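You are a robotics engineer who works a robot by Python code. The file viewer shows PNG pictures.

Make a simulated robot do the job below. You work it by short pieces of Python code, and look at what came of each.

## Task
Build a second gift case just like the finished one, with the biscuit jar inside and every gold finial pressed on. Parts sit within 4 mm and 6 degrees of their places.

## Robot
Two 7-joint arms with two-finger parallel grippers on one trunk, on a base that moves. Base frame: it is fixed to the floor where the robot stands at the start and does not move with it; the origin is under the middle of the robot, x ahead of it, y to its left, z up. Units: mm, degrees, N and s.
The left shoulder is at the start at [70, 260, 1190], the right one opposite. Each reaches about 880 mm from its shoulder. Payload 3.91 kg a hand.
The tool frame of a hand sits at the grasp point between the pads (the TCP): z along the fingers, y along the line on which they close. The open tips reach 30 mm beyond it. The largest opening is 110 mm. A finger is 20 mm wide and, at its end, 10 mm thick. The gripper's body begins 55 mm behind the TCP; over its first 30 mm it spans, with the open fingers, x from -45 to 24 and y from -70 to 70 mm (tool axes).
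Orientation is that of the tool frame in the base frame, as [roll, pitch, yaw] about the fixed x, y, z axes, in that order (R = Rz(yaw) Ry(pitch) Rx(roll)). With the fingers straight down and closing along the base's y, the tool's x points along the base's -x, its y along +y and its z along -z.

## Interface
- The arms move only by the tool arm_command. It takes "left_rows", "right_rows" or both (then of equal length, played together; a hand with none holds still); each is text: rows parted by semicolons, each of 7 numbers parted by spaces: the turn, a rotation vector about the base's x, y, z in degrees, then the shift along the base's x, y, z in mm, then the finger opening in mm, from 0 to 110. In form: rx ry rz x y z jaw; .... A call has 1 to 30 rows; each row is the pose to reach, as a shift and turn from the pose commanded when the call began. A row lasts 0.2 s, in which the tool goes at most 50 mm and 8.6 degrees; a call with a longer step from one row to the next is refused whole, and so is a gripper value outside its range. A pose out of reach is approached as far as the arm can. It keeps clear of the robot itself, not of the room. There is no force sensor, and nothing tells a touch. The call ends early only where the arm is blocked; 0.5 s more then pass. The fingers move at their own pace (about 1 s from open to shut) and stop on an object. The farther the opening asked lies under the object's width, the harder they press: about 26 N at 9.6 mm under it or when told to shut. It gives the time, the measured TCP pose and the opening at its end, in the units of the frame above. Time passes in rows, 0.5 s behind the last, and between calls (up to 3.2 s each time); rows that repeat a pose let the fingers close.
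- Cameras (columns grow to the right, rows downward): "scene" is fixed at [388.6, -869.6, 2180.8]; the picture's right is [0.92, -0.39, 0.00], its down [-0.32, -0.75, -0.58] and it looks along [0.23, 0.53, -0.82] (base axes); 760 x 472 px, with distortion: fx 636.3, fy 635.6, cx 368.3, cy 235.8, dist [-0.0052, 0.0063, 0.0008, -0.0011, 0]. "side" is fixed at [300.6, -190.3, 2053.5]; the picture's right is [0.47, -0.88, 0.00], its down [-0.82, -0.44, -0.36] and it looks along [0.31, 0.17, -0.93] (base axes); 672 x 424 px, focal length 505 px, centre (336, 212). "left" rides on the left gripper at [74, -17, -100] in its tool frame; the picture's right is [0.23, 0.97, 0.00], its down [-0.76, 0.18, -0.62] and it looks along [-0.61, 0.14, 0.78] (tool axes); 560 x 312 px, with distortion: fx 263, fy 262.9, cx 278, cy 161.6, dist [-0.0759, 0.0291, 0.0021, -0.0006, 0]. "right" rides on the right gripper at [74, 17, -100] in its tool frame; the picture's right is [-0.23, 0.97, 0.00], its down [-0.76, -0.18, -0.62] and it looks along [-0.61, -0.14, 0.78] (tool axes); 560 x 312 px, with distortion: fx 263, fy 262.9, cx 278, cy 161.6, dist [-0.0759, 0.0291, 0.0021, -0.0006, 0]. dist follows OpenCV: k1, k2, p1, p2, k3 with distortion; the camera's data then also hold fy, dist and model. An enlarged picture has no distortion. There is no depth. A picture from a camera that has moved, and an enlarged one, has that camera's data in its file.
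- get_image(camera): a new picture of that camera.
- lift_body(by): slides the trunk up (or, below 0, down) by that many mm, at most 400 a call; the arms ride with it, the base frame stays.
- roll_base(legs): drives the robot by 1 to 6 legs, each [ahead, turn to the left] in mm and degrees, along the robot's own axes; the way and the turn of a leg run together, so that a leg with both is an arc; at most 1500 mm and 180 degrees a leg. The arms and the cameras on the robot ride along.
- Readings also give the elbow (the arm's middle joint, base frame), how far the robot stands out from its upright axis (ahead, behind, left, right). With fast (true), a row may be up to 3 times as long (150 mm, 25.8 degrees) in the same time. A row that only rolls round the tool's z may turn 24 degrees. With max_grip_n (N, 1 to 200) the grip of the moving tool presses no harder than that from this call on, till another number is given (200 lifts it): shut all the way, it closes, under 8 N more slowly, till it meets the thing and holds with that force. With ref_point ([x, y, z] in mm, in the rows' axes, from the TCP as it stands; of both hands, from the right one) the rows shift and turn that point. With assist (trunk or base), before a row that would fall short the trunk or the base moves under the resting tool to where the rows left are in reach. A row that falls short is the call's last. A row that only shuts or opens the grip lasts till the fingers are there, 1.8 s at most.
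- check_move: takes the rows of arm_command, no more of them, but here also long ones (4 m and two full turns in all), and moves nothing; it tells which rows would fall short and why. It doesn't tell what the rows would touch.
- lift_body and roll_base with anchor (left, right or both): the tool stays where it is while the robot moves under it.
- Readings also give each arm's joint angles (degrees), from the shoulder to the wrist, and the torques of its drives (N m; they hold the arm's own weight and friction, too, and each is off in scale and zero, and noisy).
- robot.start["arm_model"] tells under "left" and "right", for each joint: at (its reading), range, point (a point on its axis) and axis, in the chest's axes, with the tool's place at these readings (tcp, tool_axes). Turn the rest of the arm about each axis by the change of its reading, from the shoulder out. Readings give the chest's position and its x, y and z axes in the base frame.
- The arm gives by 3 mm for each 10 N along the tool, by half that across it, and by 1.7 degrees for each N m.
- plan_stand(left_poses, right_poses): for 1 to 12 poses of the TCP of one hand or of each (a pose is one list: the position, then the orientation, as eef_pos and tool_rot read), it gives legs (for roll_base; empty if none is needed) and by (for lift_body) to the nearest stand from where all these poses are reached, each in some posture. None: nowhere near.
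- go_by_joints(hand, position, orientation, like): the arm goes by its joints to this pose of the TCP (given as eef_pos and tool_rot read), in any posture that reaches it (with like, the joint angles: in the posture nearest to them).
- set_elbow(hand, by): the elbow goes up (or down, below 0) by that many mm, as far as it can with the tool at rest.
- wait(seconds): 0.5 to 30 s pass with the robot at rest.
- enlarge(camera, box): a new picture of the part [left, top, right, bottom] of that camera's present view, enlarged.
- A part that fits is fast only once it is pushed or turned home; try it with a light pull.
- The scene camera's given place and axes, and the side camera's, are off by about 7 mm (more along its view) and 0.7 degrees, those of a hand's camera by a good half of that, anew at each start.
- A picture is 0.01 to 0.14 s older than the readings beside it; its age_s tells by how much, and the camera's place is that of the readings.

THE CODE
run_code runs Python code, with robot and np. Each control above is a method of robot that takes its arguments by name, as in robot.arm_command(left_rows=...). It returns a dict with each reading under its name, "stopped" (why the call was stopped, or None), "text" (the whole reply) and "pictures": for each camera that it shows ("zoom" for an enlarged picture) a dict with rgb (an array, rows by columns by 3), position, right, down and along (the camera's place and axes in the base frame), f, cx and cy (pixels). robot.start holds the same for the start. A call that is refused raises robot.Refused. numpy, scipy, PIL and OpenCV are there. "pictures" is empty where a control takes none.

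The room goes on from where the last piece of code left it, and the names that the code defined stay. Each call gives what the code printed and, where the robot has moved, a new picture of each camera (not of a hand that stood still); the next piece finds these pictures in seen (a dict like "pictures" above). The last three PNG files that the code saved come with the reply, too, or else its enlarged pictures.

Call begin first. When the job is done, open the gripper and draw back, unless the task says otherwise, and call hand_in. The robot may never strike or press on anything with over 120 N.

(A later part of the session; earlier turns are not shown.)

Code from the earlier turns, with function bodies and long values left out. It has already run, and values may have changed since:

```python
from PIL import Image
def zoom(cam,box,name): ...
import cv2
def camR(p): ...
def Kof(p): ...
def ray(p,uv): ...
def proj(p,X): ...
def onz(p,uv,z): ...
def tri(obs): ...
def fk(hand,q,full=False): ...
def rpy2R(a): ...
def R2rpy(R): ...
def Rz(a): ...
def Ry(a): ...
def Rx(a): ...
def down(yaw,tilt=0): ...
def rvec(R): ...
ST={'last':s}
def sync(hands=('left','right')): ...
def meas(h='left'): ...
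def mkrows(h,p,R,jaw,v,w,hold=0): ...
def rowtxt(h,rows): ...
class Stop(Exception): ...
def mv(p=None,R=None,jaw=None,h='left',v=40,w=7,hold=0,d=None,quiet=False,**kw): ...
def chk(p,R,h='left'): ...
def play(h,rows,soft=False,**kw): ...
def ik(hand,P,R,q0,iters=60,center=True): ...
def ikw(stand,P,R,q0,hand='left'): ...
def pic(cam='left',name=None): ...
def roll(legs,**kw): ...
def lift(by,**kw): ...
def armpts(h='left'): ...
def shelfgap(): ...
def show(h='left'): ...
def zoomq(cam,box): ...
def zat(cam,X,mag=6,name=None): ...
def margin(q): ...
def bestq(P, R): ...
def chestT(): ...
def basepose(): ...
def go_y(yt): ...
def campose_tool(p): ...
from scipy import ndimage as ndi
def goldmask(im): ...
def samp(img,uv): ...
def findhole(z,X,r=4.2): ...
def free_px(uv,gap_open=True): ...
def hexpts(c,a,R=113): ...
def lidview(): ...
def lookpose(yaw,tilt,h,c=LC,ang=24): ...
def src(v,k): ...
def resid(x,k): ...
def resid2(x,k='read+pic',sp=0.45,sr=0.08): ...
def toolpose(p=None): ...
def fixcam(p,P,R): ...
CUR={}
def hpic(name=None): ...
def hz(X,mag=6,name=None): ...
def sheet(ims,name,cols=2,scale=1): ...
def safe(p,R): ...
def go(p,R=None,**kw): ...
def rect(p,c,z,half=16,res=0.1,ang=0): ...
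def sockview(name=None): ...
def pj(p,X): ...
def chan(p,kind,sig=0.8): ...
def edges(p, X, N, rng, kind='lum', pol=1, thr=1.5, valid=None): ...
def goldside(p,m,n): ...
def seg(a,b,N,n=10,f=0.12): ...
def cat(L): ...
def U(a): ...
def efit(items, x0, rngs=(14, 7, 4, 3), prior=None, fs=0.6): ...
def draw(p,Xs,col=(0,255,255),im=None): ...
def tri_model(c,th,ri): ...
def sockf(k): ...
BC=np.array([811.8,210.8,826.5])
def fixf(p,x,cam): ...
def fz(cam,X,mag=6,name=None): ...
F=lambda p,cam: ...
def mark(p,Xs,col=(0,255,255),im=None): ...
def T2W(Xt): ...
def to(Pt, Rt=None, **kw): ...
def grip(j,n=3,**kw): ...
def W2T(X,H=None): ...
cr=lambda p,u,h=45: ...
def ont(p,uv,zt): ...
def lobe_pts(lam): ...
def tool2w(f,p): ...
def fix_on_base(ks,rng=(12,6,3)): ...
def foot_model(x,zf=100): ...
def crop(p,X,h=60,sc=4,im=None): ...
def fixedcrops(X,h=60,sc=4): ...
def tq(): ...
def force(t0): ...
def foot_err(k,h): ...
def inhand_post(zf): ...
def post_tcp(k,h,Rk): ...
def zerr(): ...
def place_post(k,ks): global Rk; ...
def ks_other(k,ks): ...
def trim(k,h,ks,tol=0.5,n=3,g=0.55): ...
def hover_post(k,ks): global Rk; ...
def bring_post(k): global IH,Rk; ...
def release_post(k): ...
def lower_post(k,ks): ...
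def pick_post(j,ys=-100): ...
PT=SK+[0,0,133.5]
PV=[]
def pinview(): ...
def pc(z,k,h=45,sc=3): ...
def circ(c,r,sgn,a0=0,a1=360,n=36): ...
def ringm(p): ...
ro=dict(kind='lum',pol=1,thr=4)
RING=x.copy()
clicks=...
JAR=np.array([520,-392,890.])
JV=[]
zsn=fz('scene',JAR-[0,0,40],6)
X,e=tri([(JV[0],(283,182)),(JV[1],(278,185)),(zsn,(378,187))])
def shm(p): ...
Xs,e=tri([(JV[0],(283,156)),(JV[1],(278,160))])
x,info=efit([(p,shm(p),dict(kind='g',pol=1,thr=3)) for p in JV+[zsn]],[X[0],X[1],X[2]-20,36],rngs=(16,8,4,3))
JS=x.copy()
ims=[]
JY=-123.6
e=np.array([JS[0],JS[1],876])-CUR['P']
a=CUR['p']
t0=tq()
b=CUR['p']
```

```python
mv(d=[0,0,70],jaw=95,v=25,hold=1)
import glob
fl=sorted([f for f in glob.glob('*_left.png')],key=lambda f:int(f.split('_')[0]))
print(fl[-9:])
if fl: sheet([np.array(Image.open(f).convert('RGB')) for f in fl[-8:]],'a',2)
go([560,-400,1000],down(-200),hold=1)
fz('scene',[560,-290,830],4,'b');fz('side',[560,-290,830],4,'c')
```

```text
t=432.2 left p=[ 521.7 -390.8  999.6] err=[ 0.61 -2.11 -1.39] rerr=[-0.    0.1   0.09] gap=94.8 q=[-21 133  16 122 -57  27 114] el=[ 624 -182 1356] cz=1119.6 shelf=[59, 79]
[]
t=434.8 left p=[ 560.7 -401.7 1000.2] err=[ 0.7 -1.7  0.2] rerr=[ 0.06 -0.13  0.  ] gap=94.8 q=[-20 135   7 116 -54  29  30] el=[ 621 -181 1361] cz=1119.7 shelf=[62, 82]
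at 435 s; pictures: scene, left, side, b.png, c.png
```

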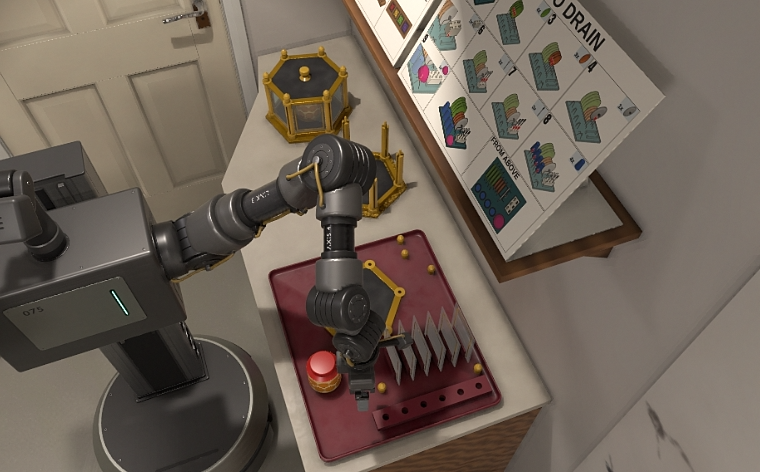

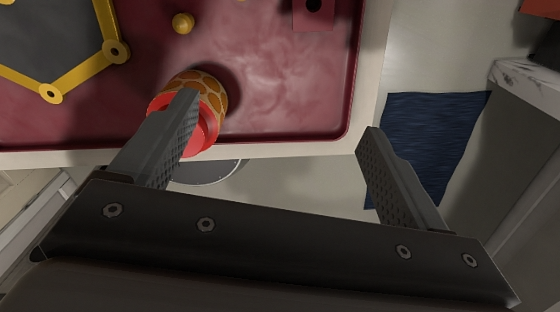

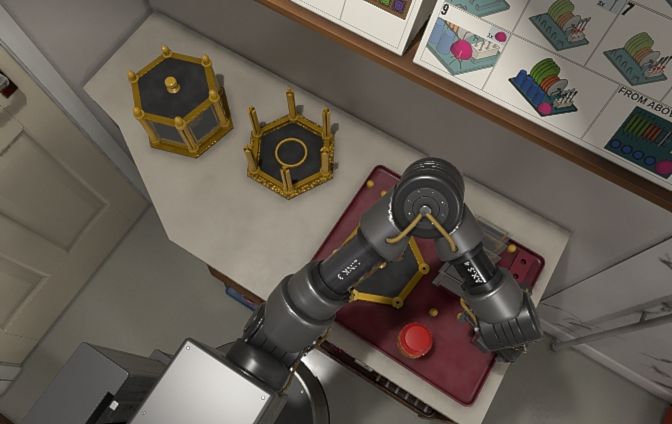

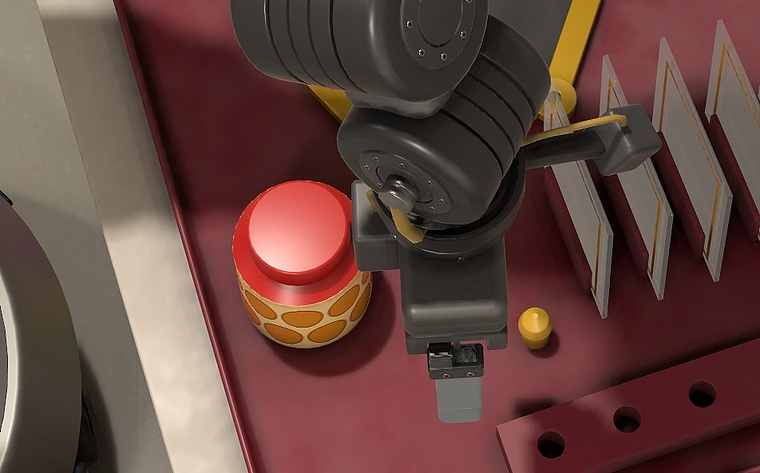

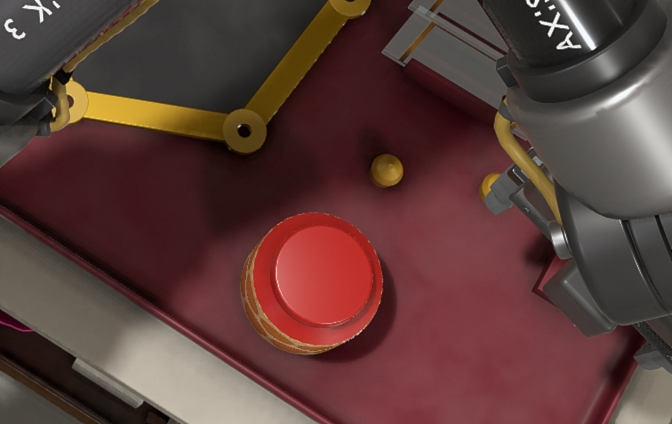

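```python
zs1=fz('scene',[560,-290,830],4);zs2=fz('side',[560,-290,830],4)
J1=onz(zs1,(299,226),889.5);J2=onz(zs2,(324,274),889.5);print(J1,J2)
JAR=(J1+J2)/2
def jarfit(c0,zsh=870.8):
    hpic();p=hz(np.r_[c0[:2],zsh],2.4);p['_g0.8']=ndi.gaussian_filter(p['rgb'][...,1].astype(float),0.8)
    d=c0-p['position'];a=np.degrees(np.arctan2(d[1],d[0]))
    f=lambda x:circ([x[0],x[1],zsh],36.6,1,a+110,a+250,30)
    x,info=efit([(p,f,dict(kind='g',pol=1,thr=3))],c0[:2],rngs=(14,6,3));print('jar',x,info)
    if info['inl']<15 or np.linalg.norm(x-c0[:2])>6: raise Stop('jar not where expected')
    return np.r_[x,889.5],draw(p,f(x)[0])
go([JAR[0],JAR[1],990],down(JY),hold=1)
roll([[-90,0]])
go([JAR[0],JAR[1],960],down(JY),hold=1)
ims=[]
JAR,im=jarfit(JAR);ims.append(im)
to([JAR[0],JAR[1],928],down(JY),v=12,hold=1)
JAR,im=jarfit(JAR);ims.append(im);print(CUR['P'])
sheet(ims,'a',2)
```

```text
[ 514.58 -292.45  889.5 ] [ 513.18 -293.85  889.5 ]
t=437.6 left p=[ 514.7 -296.1  990.9] err=[ 0.82 -2.95  0.9 ] rerr=[ 0.17 -0.11  0.3 ] gap=94.8 q=[ -6 129   6 142 -57  22 122] el=[ 648 -117 1357] cz=1119.6 shelf=[40, 60]
roll [107.9, 125.2, -93.1] None [444.0, 284.0, 635.0, 477.0]
t=440.6 left p=[ 513.6 -291.2  958.4] err=[-0.28  1.95 -1.6 ] rerr=[-0.  -0.   0.1] gap=94.8 q=[-25 134  13 127 -51  20 119] el=[ 625 -116 1350] cz=1119.7 shelf=[64, 84]
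jar [ 512.65 -291.96] {'n': 30, 'tot': 30, 'med': 0.26, 'inl': 27}
t=441.6 left p=[ 512.7 -292.7  930.8] err=[-0.4   0.73  1.58] rerr=[0.06 0.12 0.23] gap=94.8 q=[-30 133  13 127 -50  15 119] el=[ 629 -131 1331] cz=1120.1 shelf=[66, 86]
jar [ 512.65 -293.13] {'n': 29, 'tot': 30, 'med': 0.13, 'inl': 29}
[ 512.52 -292.94  930.59]
at 442 s; pictures: scene, right, left, side, a.png
```

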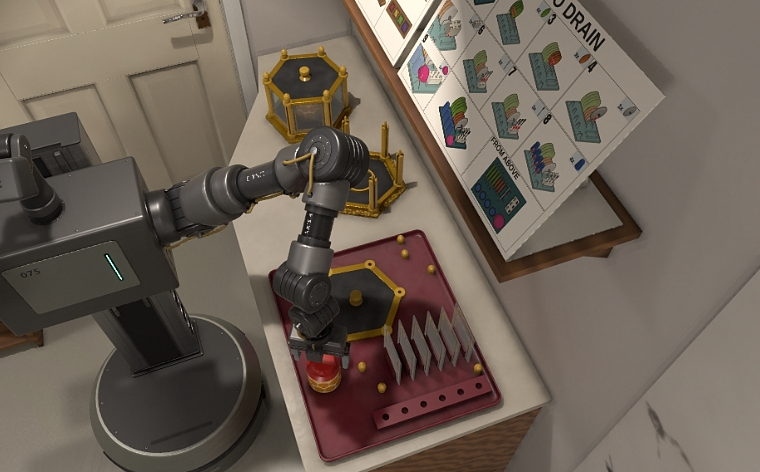

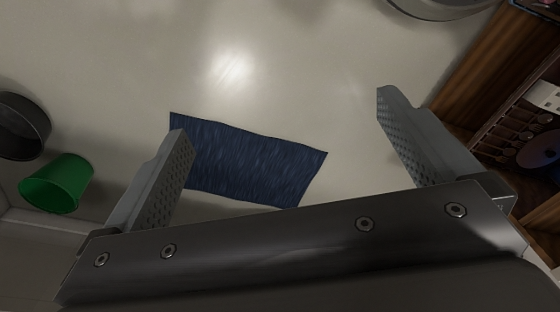

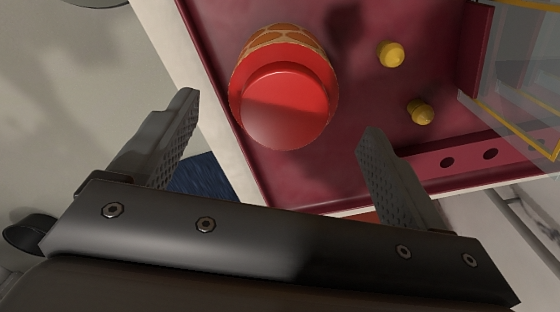

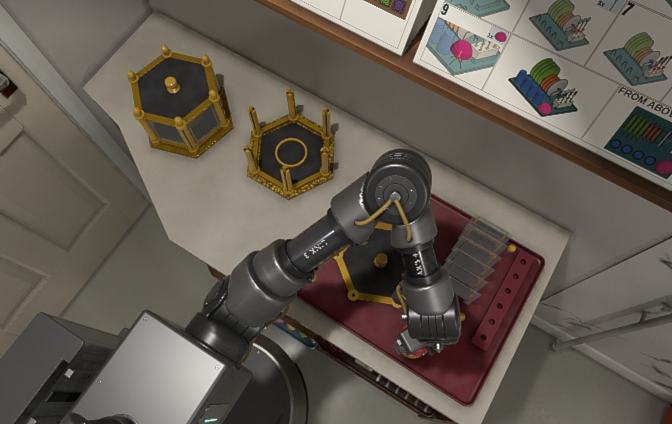

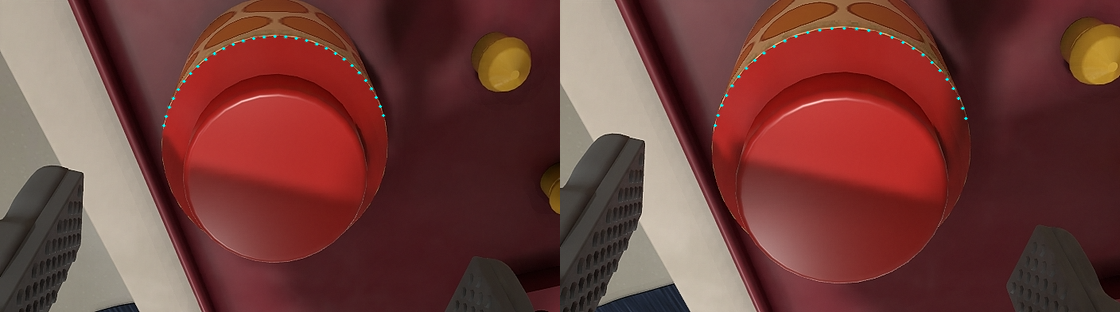

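```python
mv(d=[0,0,-27],v=10,hold=1,quiet=True);JAR,im1=jarfit(JAR)
e=np.array([JAR[0],JAR[1],876])-CUR['P'];mv(d=e*[.7,.7,1],v=10,hold=1,quiet=True)
JAR,im2=jarfit(JAR);print(CUR['P']);JZ0=CUR['P'][2]
grip(0,5)
if not 66<ST['last']['left_finger_gap']<76: raise Stop('gap')
mv(d=[0,0,15],v=4,quiet=True);mv(d=[0,0,40],v=15,hold=1)
hpic();J3,im3=jarfit(np.r_[CUR['P'][:2],0],870.8+CUR['P'][2]-JZ0)
JH=W2T(np.r_[J3[:2],CUR['P'][2]])[0];print(JH)
sheet([im1,im2,im3,CUR['p']],'a',2)
```

```text
jar [ 512.26 -292.52] {'n': 29, 'tot': 30, 'med': 0.22, 'inl': 29}
jar [ 513.12 -292.13] {'n': 19, 'tot': 30, 'med': 0.39, 'inl': 17}
[ 513.56 -291.39  876.15]
t=445.6 left p=[ 513.2 -291.6  876. ] err=[ 0.6   1.28 -0.75] rerr=[0.06 0.12 0.23] gap=73.0 q=[-39 131  14 127 -46   7 119] el=[ 634 -160 1299] cz=1120.1 shelf=[79, 99]
t=447.7 left p=[ 513.8 -291.   932.1] err=[1.2  1.88 0.35] rerr=[0.06 0.12 0.23] gap=73.0 q=[-29 132  13 128 -50  16 119] el=[ 631 -129 1331] cz=1120.0 shelf=[65, 85]
jar [ 513.02 -291.35] {'n': 23, 'tot': 30, 'med': 0.31, 'inl': 22}
[-0.83 -0.29  0.  ]
at 448 s; pictures: scene, left, side, a.png
```

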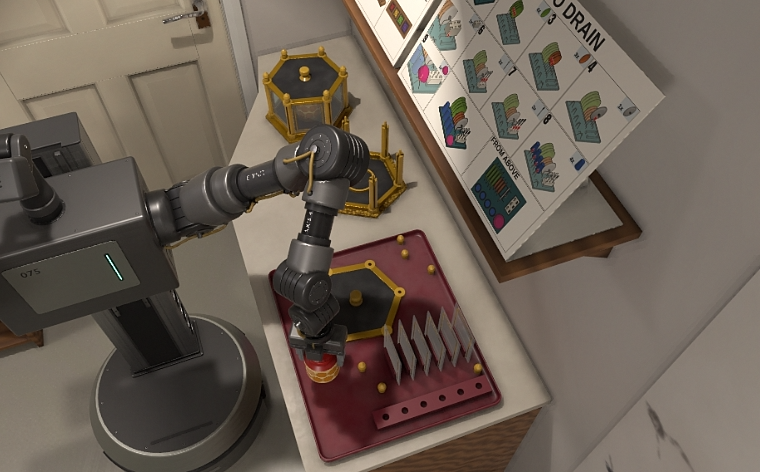

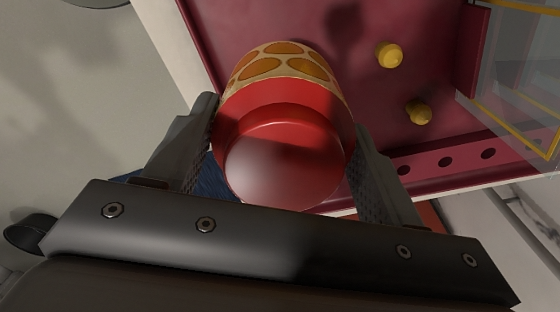

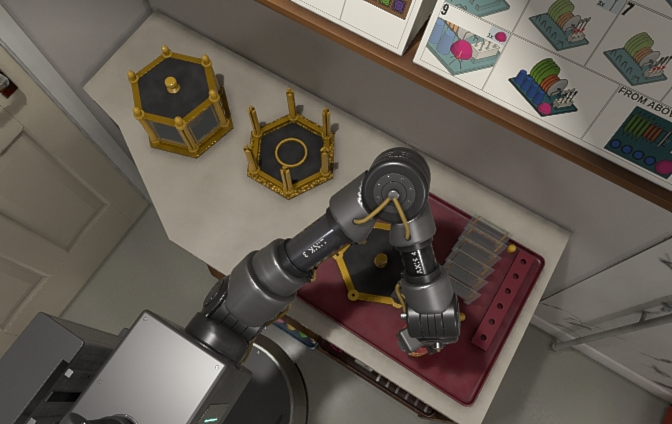

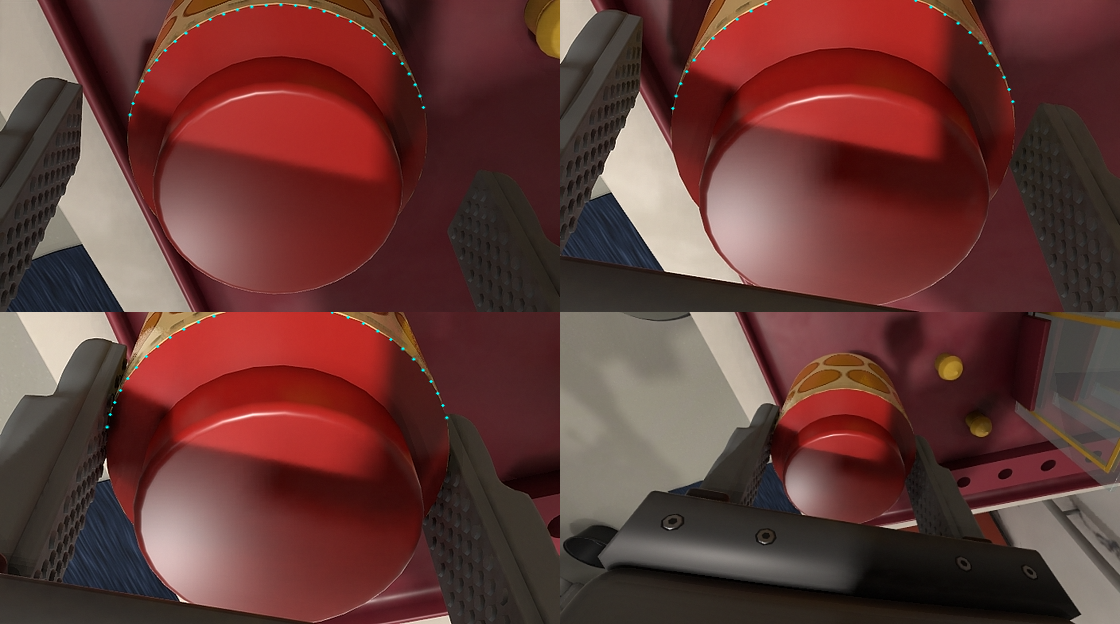

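```python
mv(d=[0,0,100],v=25,quiet=True)
go([660,-190,1065],down(JY),v=30)
go_y(460)
def jar_tcp(z): return np.r_[BC[:2],z]-down(JY)@JH
go(jar_tcp(1060),down(JY),v=30,hold=1)
def fix_on_ring(n=20,span=80):
    hpic();z=hz(BC+[0,0,-10],3.2)
    d=BC-z['position'];a=np.degrees(np.arctan2(d[1],d[0]))
    f=lambda x:cat([circ(np.r_[x,RING[2]],RING[3],1,a+180-span,a+180+span,n)])
    x,info=efit([(z,f,ro)],BC[:2],rngs=(14,6,3));print('ring off',x-BC[:2],info)
    if info['inl']<12: raise Stop('ring')
    CUR['P']=CUR['P']-np.r_[x-BC[:2],0];return draw(z,f(x)[0])
im=fix_on_ring();print(CUR['P']-jar_tcp(1060))
sheet([im,CUR['p']],'a',2)
```

```text
t=451.3 left p=[ 658.6 -188.1 1063.7] err=[-1.4  1.9 -1.3] rerr=[0.06 0.08 0.1 ] gap=73.0 q=[ 15 132 -17 119 -69  36  84] el=[ 654   58 1370] cz=1120.3 shelf=[39, 59]
roll [131.9, 464.1, -93.1] None [444.0, 284.0, 628.0, 477.0]
t=455.8 left p=[ 813.7  212.2 1064.3] err=[1.2  0.88 4.3 ] rerr=[0.06 0.08 0.2 ] gap=73.0 q=[ 20 133 -40  98 -71  38  52] el=[ 681  420 1357] cz=1119.7 shelf=[32, 35]
ring off [-0.18  0.68] {'n': 20, 'tot': 20, 'med': 0.29, 'inl': 20}
[1.57 0.32 3.55]
at 456 s; pictures: scene, right, left, side, a.png
```

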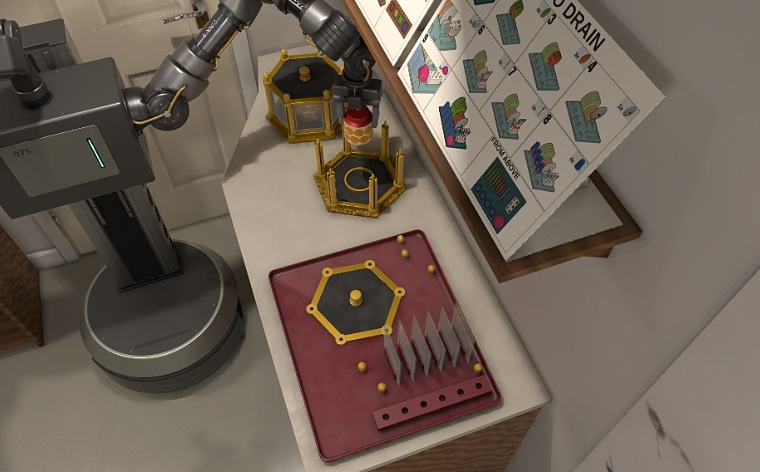

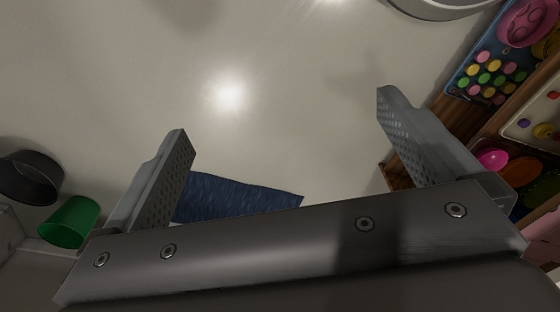

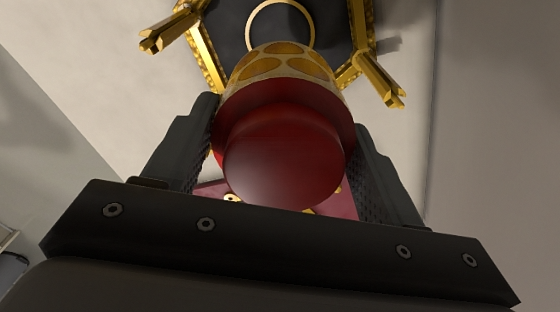

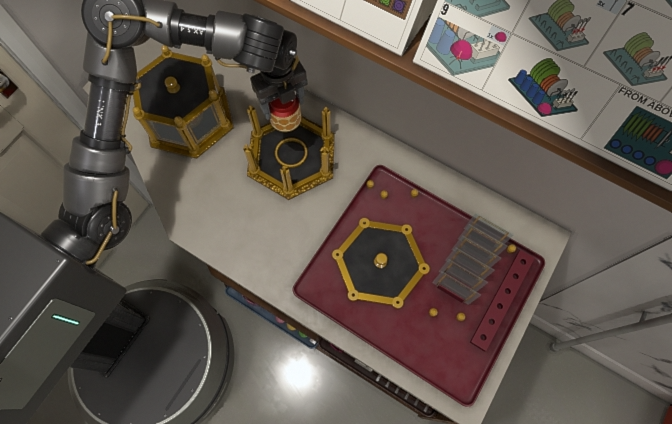

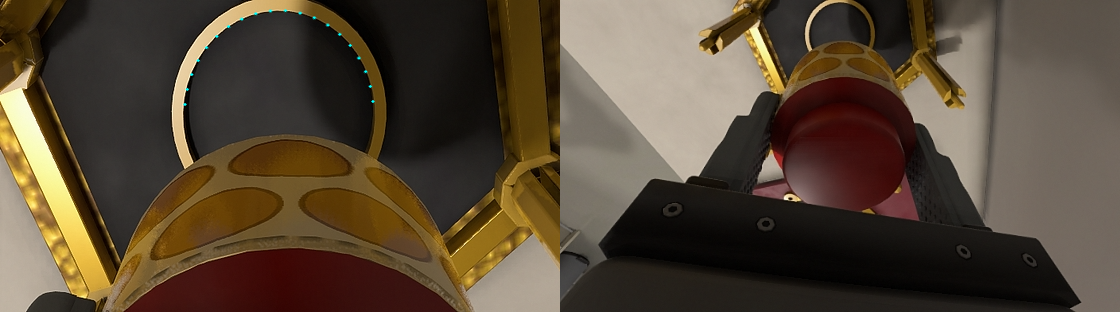

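```python
def fix_on_ring(n=20,span=80):
    hpic();z=hz(T2W([28,-6,CUR['P'][2]-820])[0],2.8)
    d=BC-z['position'];a=np.degrees(np.arctan2(d[1],d[0]))
    f=lambda x:cat([circ(np.r_[x,RING[2]],RING[3],1,a+180-span,a+180+span,n)])
    x,info=efit([(z,f,ro)],BC[:2],rngs=(12,6,3));print('ring off',x-BC[:2],info)
    if info['inl']<12: raise Stop('ring')
    CUR['P']=CUR['P']-np.r_[x-BC[:2],0];return draw(z,f(x)[0])
to(jar_tcp(970),v=20,hold=1)
im=fix_on_ring(span=60);e=jar_tcp(935)-CUR['P'];print(e)
mv(d=e*[.8,.8,1],v=12,hold=1)
im2=fix_on_ring(span=50);e=jar_tcp(900)-CUR['P'];print(e)
mv(d=e*[.8,.8,1],v=10,hold=1)
hpic();print(CUR['P']-jar_tcp(900))
sheet([im,im2,hz(T2W([28,-6,75])[0],2.8)],'a',2)
fz('scene',BC+[0,0,20],6,'b');fz('side',BC+[0,0,20],6,'c')
```

```text
t=457.4 left p=[811.8 212.3 968.5] err=[0.87 1.3  2.05] rerr=[0.06 0.08 0.2 ] gap=73.0 q=[ 27 124 -49 104 -66  25  57] el=[ 713  427 1301] cz=1119.7 shelf=[39, 59]
ring off [0.24 0.31] {'n': 20, 'tot': 20, 'med': 0.25, 'inl': 20}
[  0.76  -0.61 -32.81]
t=458.4 left p=[811.5 213.3 936.2] err=[-0.04  2.79  2.57] rerr=[0.06 0.08 0.2 ] gap=73.0 q=[ 28 121 -53 104 -63  22  58] el=[ 721  424 1284] cz=1119.7 shelf=[49, 69]
ring off [-0.12  1.  ] {'n': 20, 'tot': 20, 'med': 0.22, 'inl': 20}
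[  0.61  -0.63 -35.41]
t=459.6 left p=[814.1 210.7 901.2] err=[2.07 0.7  2.97] rerr=[-0.03  0.14  0.2 ] gap=73.0 q=[ 29 118 -57 104 -60  18  59] el=[ 733  416 1264] cz=1119.8 shelf=[64, 84]
[ 1.67 -1.02  0.85]
at 460 s; pictures: scene, left, side, a.png, b.png, c.png
```

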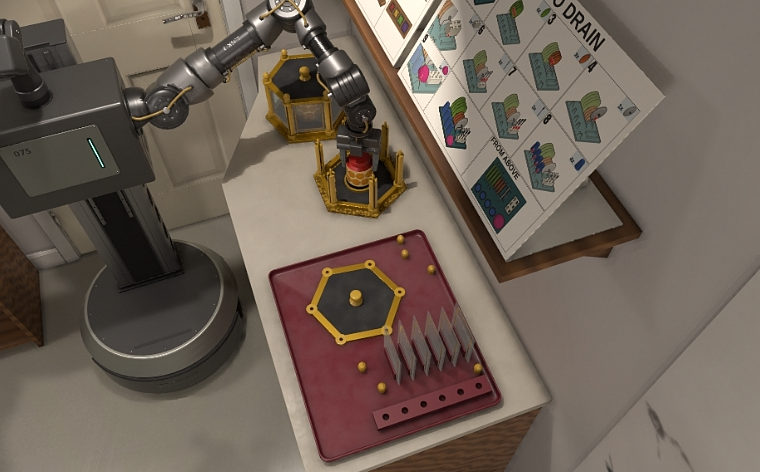

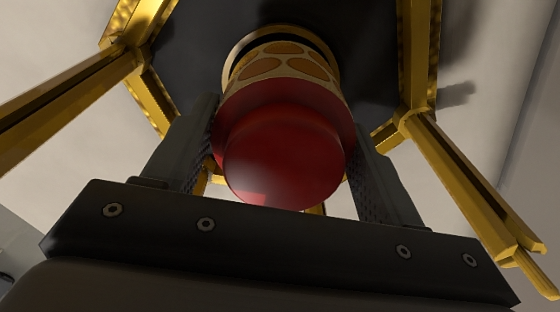

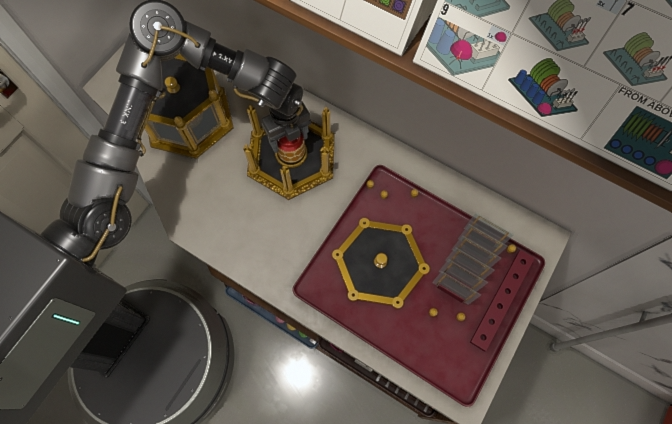

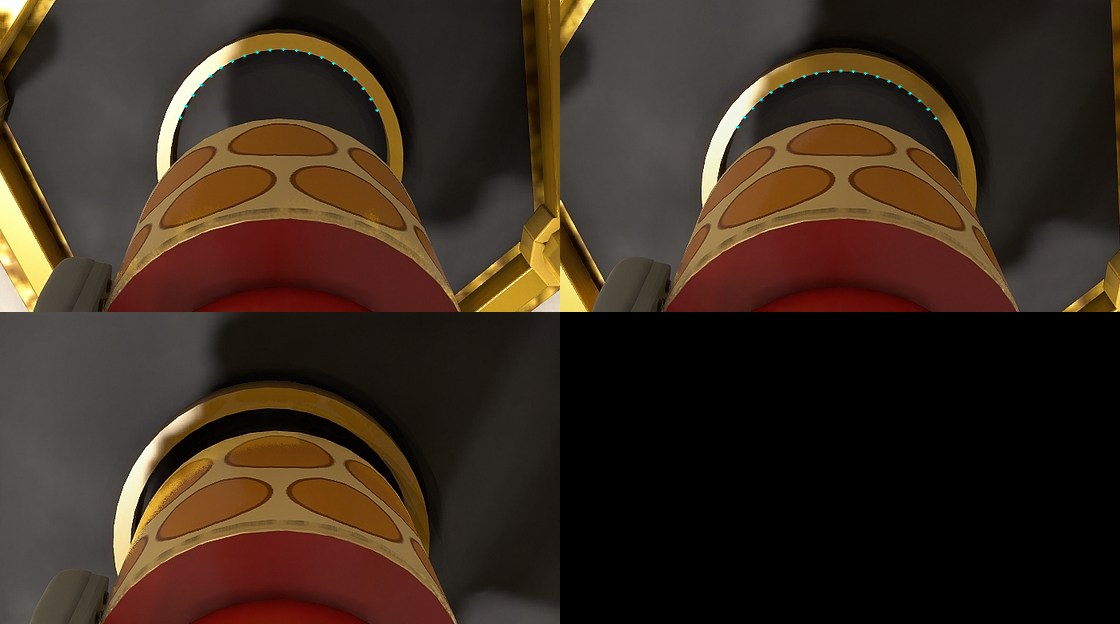

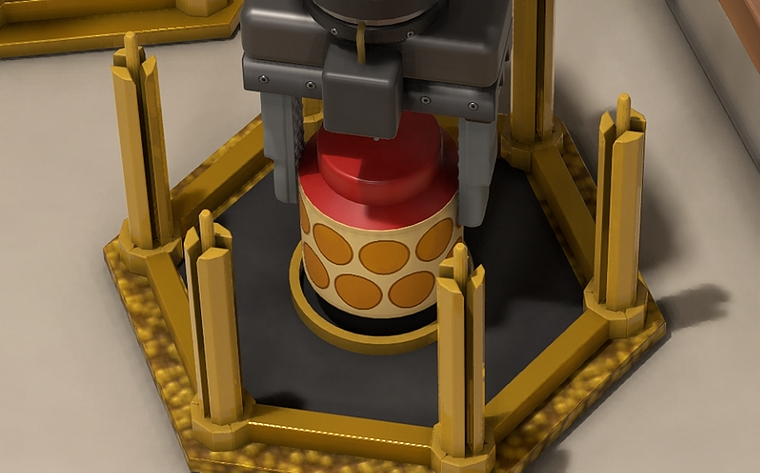

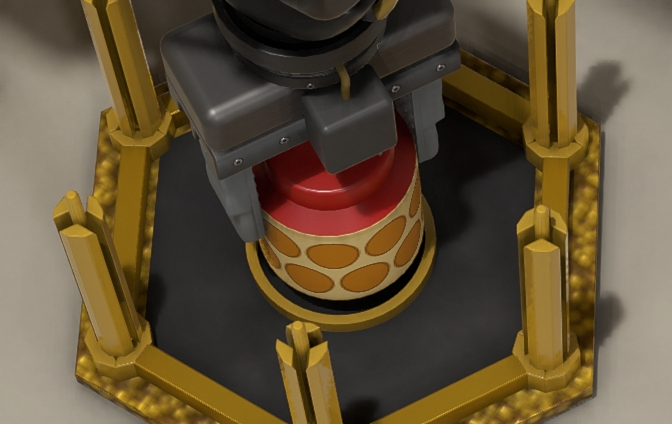

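```python
im=fix_on_ring(span=50);e=jar_tcp(895)-CUR['P'];print(e)
mv(d=e*[.7,.7,1],v=4,hold=1)
im2=fix_on_ring(span=45);e=jar_tcp(888)-CUR['P'];print(e)
t0=tq()
mv(d=e*[.6,.6,1],v=3,hold=1);print(force(t0))
for i in range(3):
    e0=zerr();mv(d=[0,0,-3],v=2,hold=1);print(force(t0))
    if zerr()>4.5: break
hpic()
sheet([im,im2,hz(T2W([28,-6,75])[0],2.8)],'a',2)
fz('scene',BC+[0,0,20],6,'b')
```

```text
ring off [ 0.84 -0.31] {'n': 20, 'tot': 20, 'med': 0.29, 'inl': 20}
[-0.83  0.71 -5.85]
t=460.4 left p=[810.5 212.4 895.6] err=[-0.94  1.9   3.22] rerr=[-0.03  0.14  0.2 ] gap=73.0 q=[ 29 118 -58 104 -60  17  59] el=[ 731  416 1260] cz=1119.8 shelf=[66, 86]
ring off [-0.59  0.62] {'n': 20, 'tot': 20, 'med': 0.29, 'inl': 20}
[ 0.71  0.14 -7.19]
t=461.3 left p=[811.1 212.2 886.9] err=[-0.77  1.61  1.72] rerr=[0.06 0.08 0.2 ] gap=73.0 q=[ 29 117 -58 104 -59  17  59] el=[ 736  417 1258] cz=1119.8 shelf=[69, 89]
[-0.6   0.29  0.84]
t=462.0 left p=[811.7 211.6 883.4] err=[-0.17  1.01  1.22] rerr=[0.06 0.08 0.2 ] gap=73.0 q=[ 29 117 -59 104 -59  16  59] el=[ 738  410 1256] cz=1119.8 shelf=[70, 90]
[-1.19  0.54  0.34]
t=462.7 left p=[811.8 212.  883.9] err=[-0.07  1.41  4.72] rerr=[-0.08  0.06  0.2 ] gap=73.0 q=[ 29 117 -59 104 -59  16  59] el=[ 736  414 1256] cz=1120.5 shelf=[70, 90]
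[1.16 0.43 6.47]
at 463 s; pictures: scene, left, side, a.png, b.png
```

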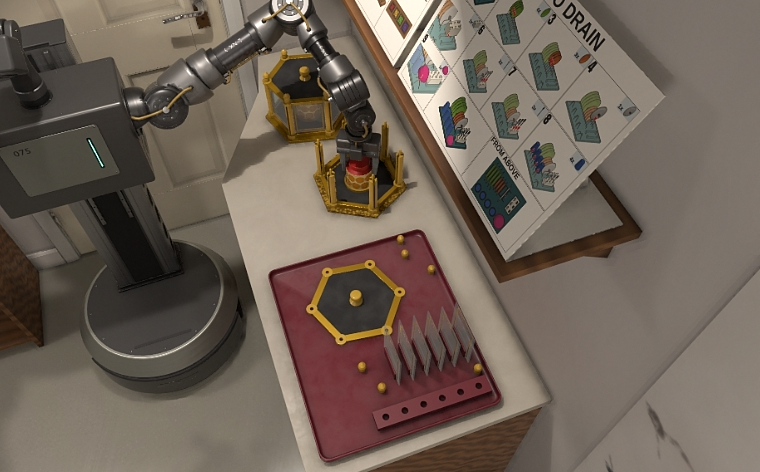

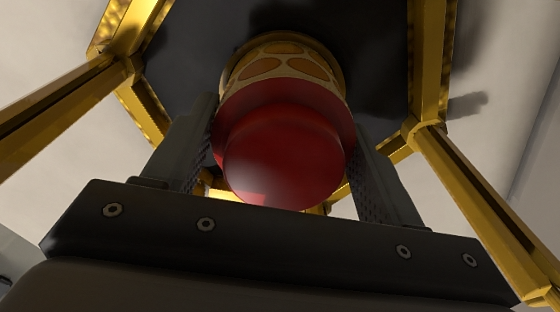

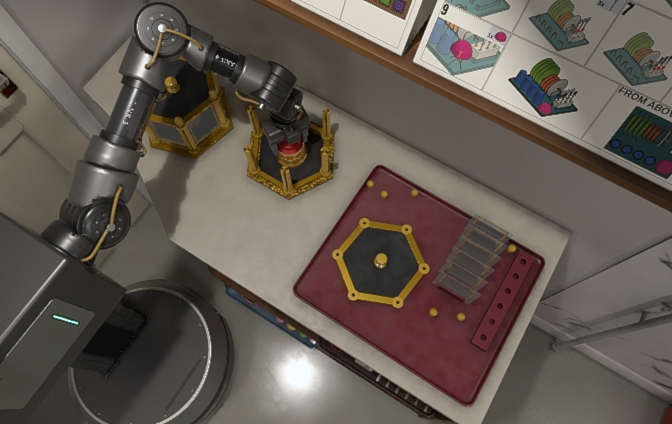

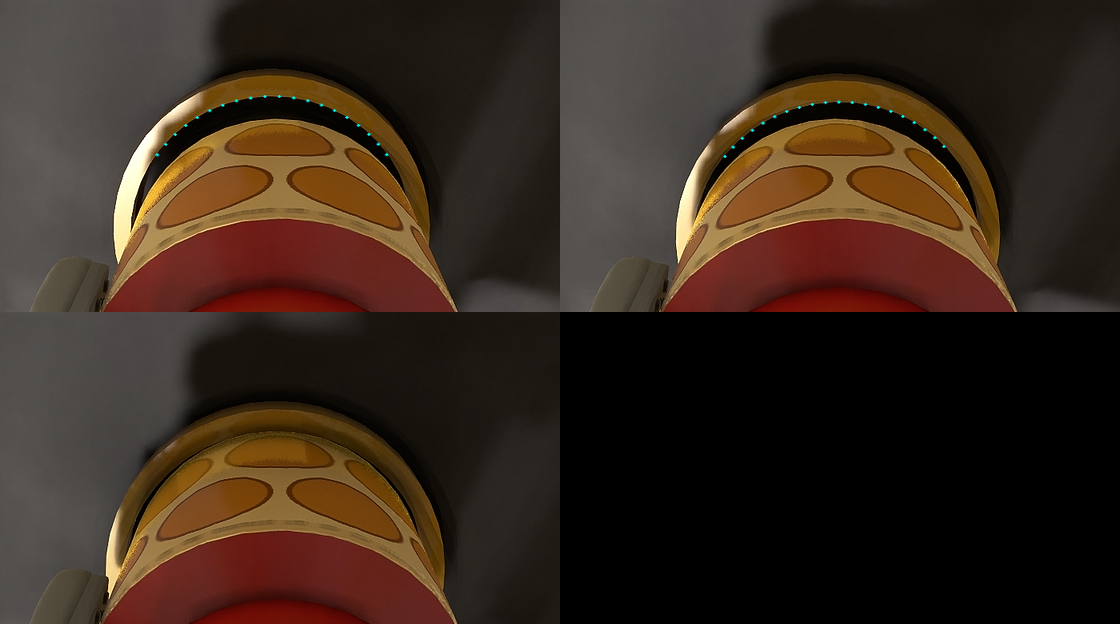

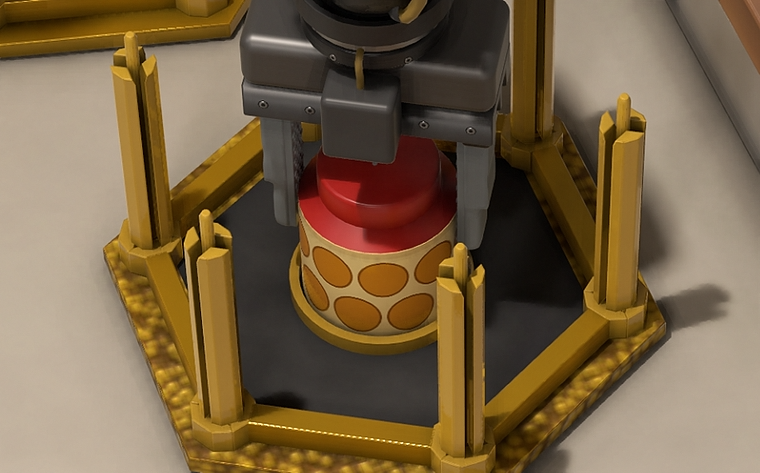

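```python
mv(d=[0,0,2],quiet=True)
grip(80,2,quiet=True);grip(92,2,quiet=True)
mv(d=[0,0,50],v=12,quiet=True);mv(d=[0,0,110],v=25)
go([790,270,1050],down(-200),quiet=True)
go([780,300,1050],down(-280),quiet=True)
go([765,335,1030],down(-280,25),jaw=110,hold=1)
p=hpic()
Image.fromarray(cv2.resize(p['rgb'],None,fx=2,fy=2,interpolation=cv2.INTER_CUBIC)).save('a.png')
RC=np.array([777.5,521,0]);
RV=[hz([750,432,850],4),hz([750,432,930],4),hz([801.6,414.5,960],5),hz([801.6,414.5,835],5)]
sheet(RV,'b',2)
```

```text
t=468.5 left p=[ 811.5  213.2 1042.8] err=[-0.37  2.61  1.62] rerr=[-0.03  0.14  0.2 ] gap=92.1 q=[ 22 131 -41 100 -71  35  53] el=[ 688  426 1345] cz=1120.3 shelf=[29, 43]
t=475.8 left p=[ 765.9  337.  1032.3] err=[0.9 2.  2.3] rerr=[ 0.  0. -0.] gap=109.9 q=[ 16 140 -50 119 -73  29 -99] el=[ 647  419 1390] cz=1121.0 shelf=[54, 59]
at 476 s; pictures: scene, left, side, a.png, b.png
```

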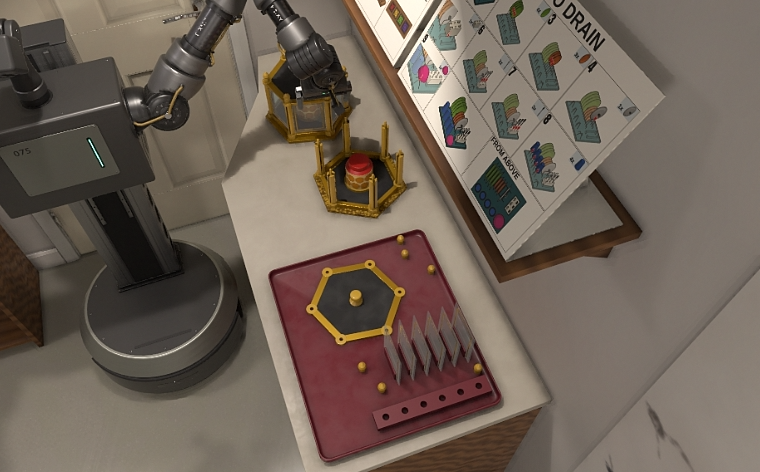

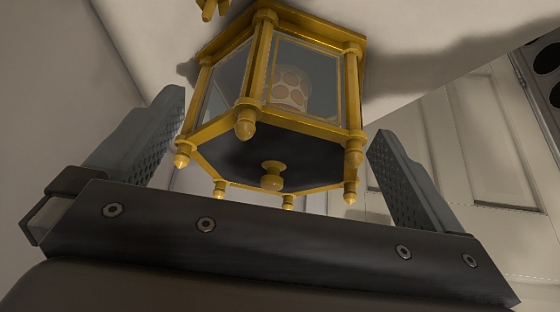

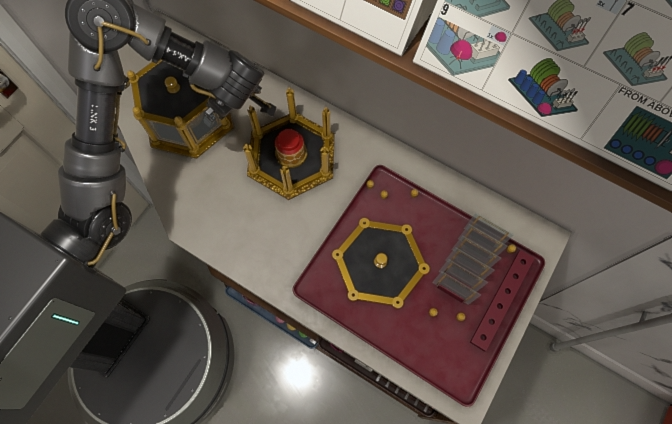

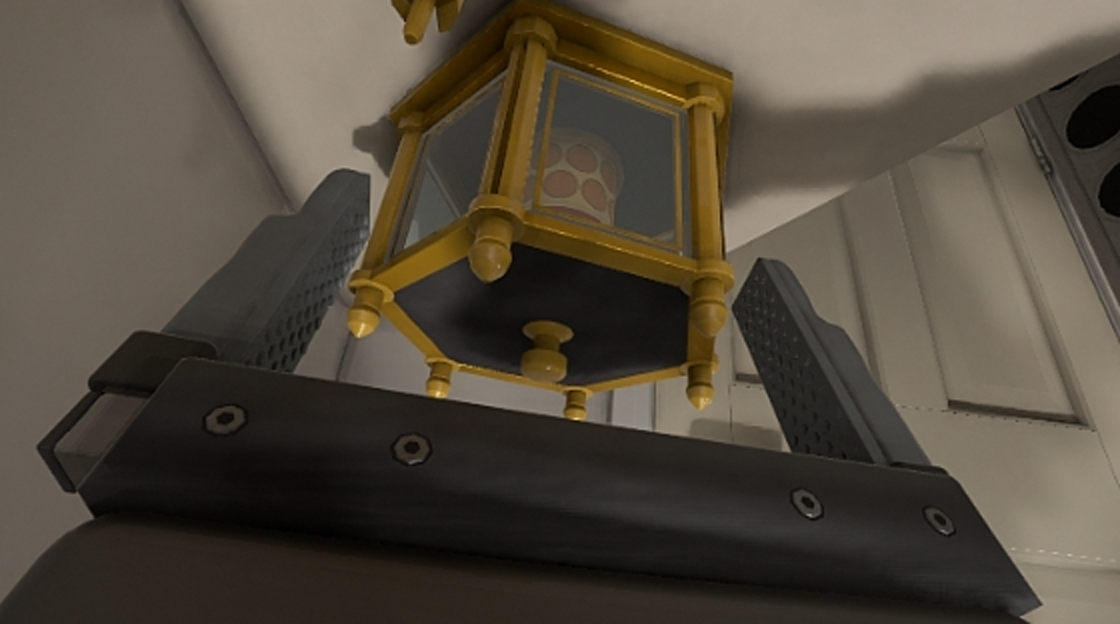

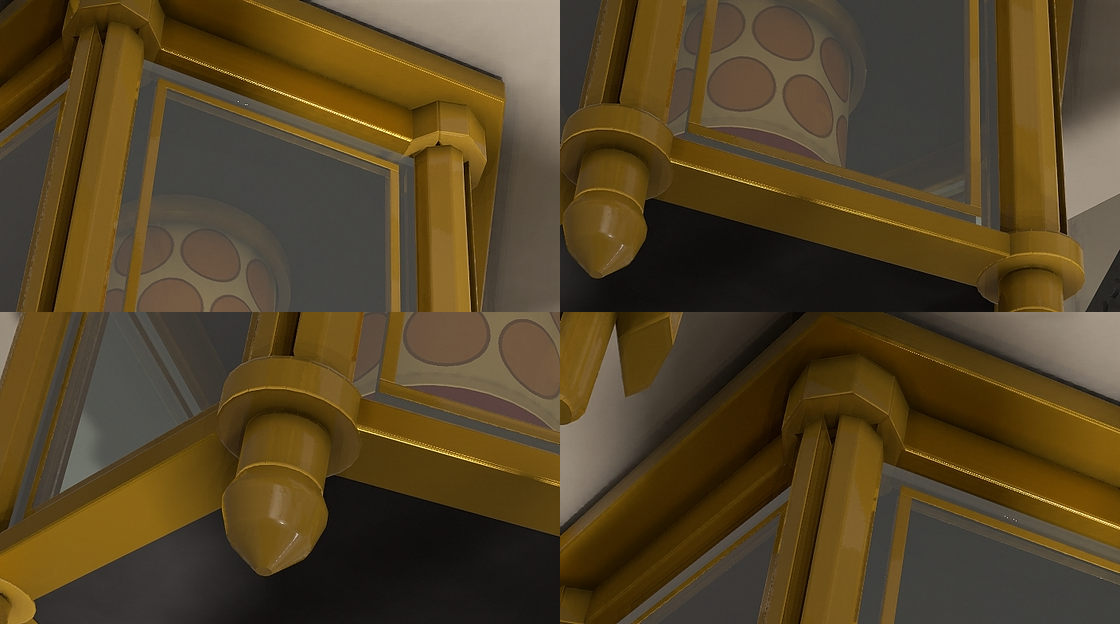

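```python
go([780,300,1050],down(-280),quiet=True)
go([770,230,1050],down(-200),quiet=True)
go([760,170,1050],down(-124),quiet=True)
go_y(-20)
PN0=np.array([655,-318,920.])
go([720,-300,1000],down(-94.6),hold=1)
W1=hpic();Image.fromarray(cv2.resize(W1['rgb'],None,fx=2,fy=2,interpolation=cv2.INTER_CUBIC)).save('a.png')
Q1=[hz([x,-275,920],5) for x in (680,740)]+[hz([x,-375,920],5) for x in (680,740)]
sheet(Q1,'b',2)
```

```text
roll [99.6, -18.8, -93.5] None [442.0, 284.0, 713.0, 477.0]
t=487.1 left p=[ 718.4 -299.1  998.8] err=[-1.6  0.9 -1.2] rerr=[-0. -0. -0.] gap=109.9 q=[ 23 126 -36 114 -69  26 100] el=[ 676  -64 1318] cz=1121.1 shelf=[36, 56]
at 487 s; pictures: scene, right, left, side, a.png, b.png
```

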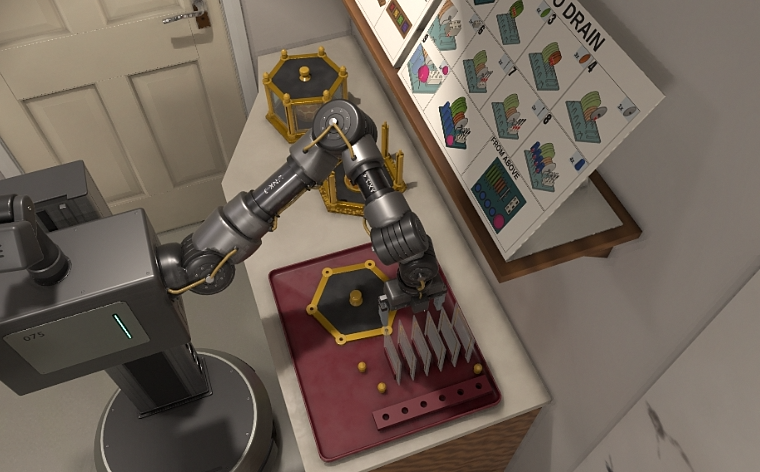

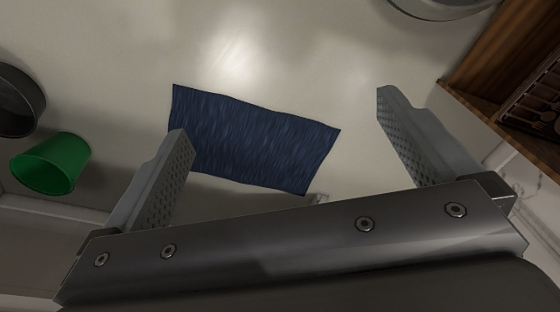

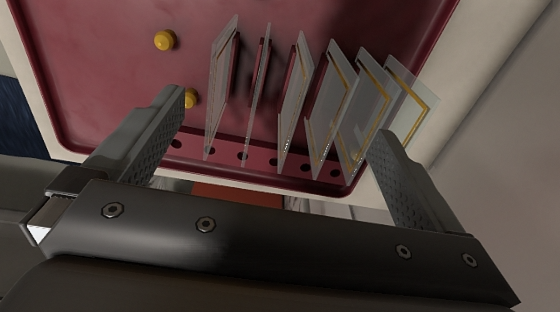

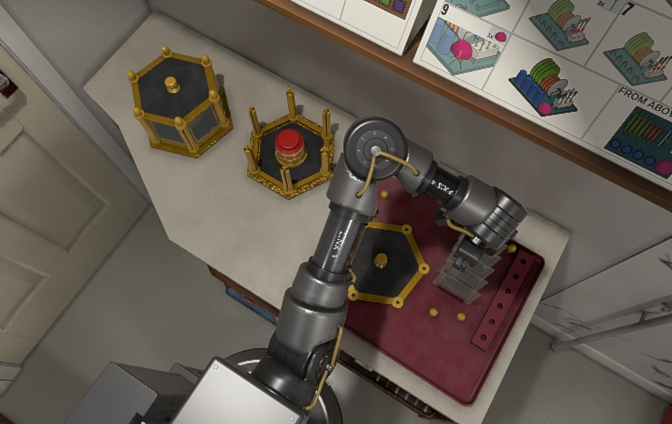

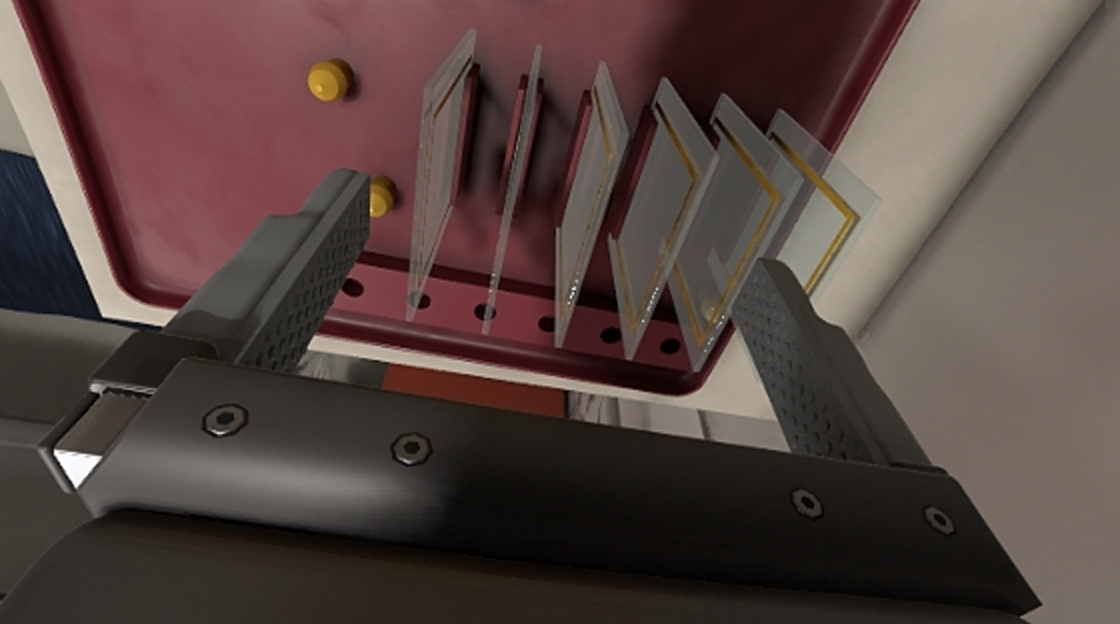

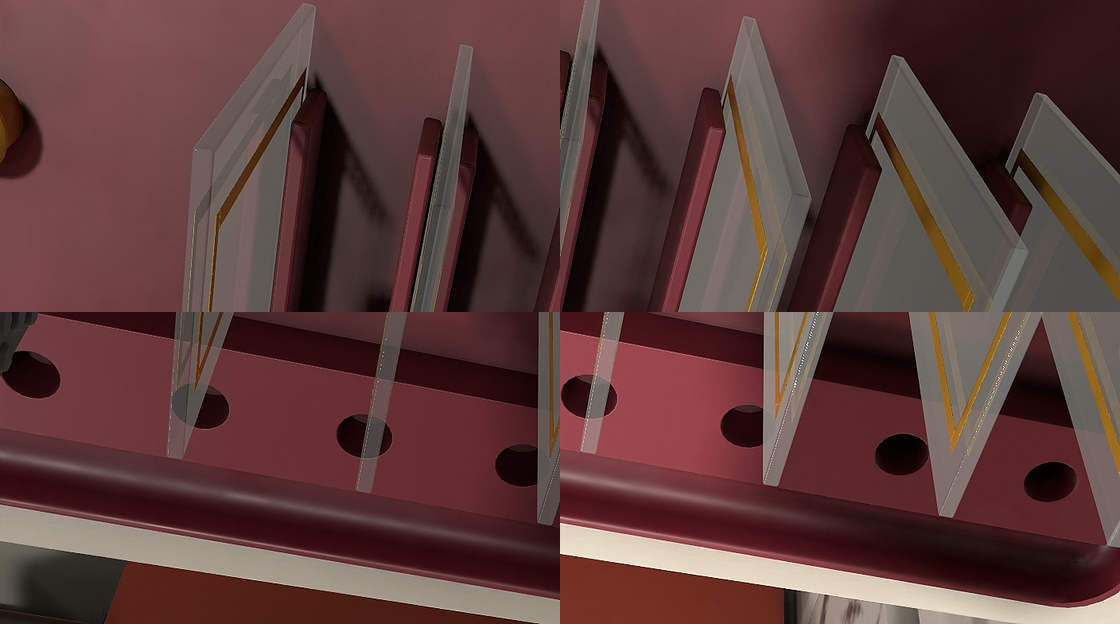

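```python
go([700,-320,1000],down(-180),quiet=True)
go([690,-335,1000],down(-274.6),hold=1)
W2=hpic()
Q2=[hz([x,-375,920],5) for x in (680,740)]+[hz([x,-275,920],5) for x in (680,740)]
sheet(Q2,'b',2)
for nm,p,uv in [('p0 bot',Q1[0],(310,5)),('p1 bot',Q1[0],(466,46)),('p2 bot',Q1[1],(190,17)),('p3 bot',Q1[1],(337,57))]: print(nm,onz(p,uv,804))
```

```text
t=493.1 left p=[ 689.1 -335.6  999.6] err=[-0.9 -0.6 -0.4] rerr=[-0.1   0.01  0.  ] gap=109.9 q=[  8 133 -32 117 -51  29 -70] el=[ 641 -115 1368] cz=1119.5 shelf=[42, 62]
p0 bot [ 668.86 -275.68  804.  ]
p1 bot [ 702.6  -278.48  804.  ]
p2 bot [ 736.92 -281.06  804.  ]
p3 bot [ 770.79 -284.13  804.  ]
at 493 s; pictures: scene, left, side, b.png
```

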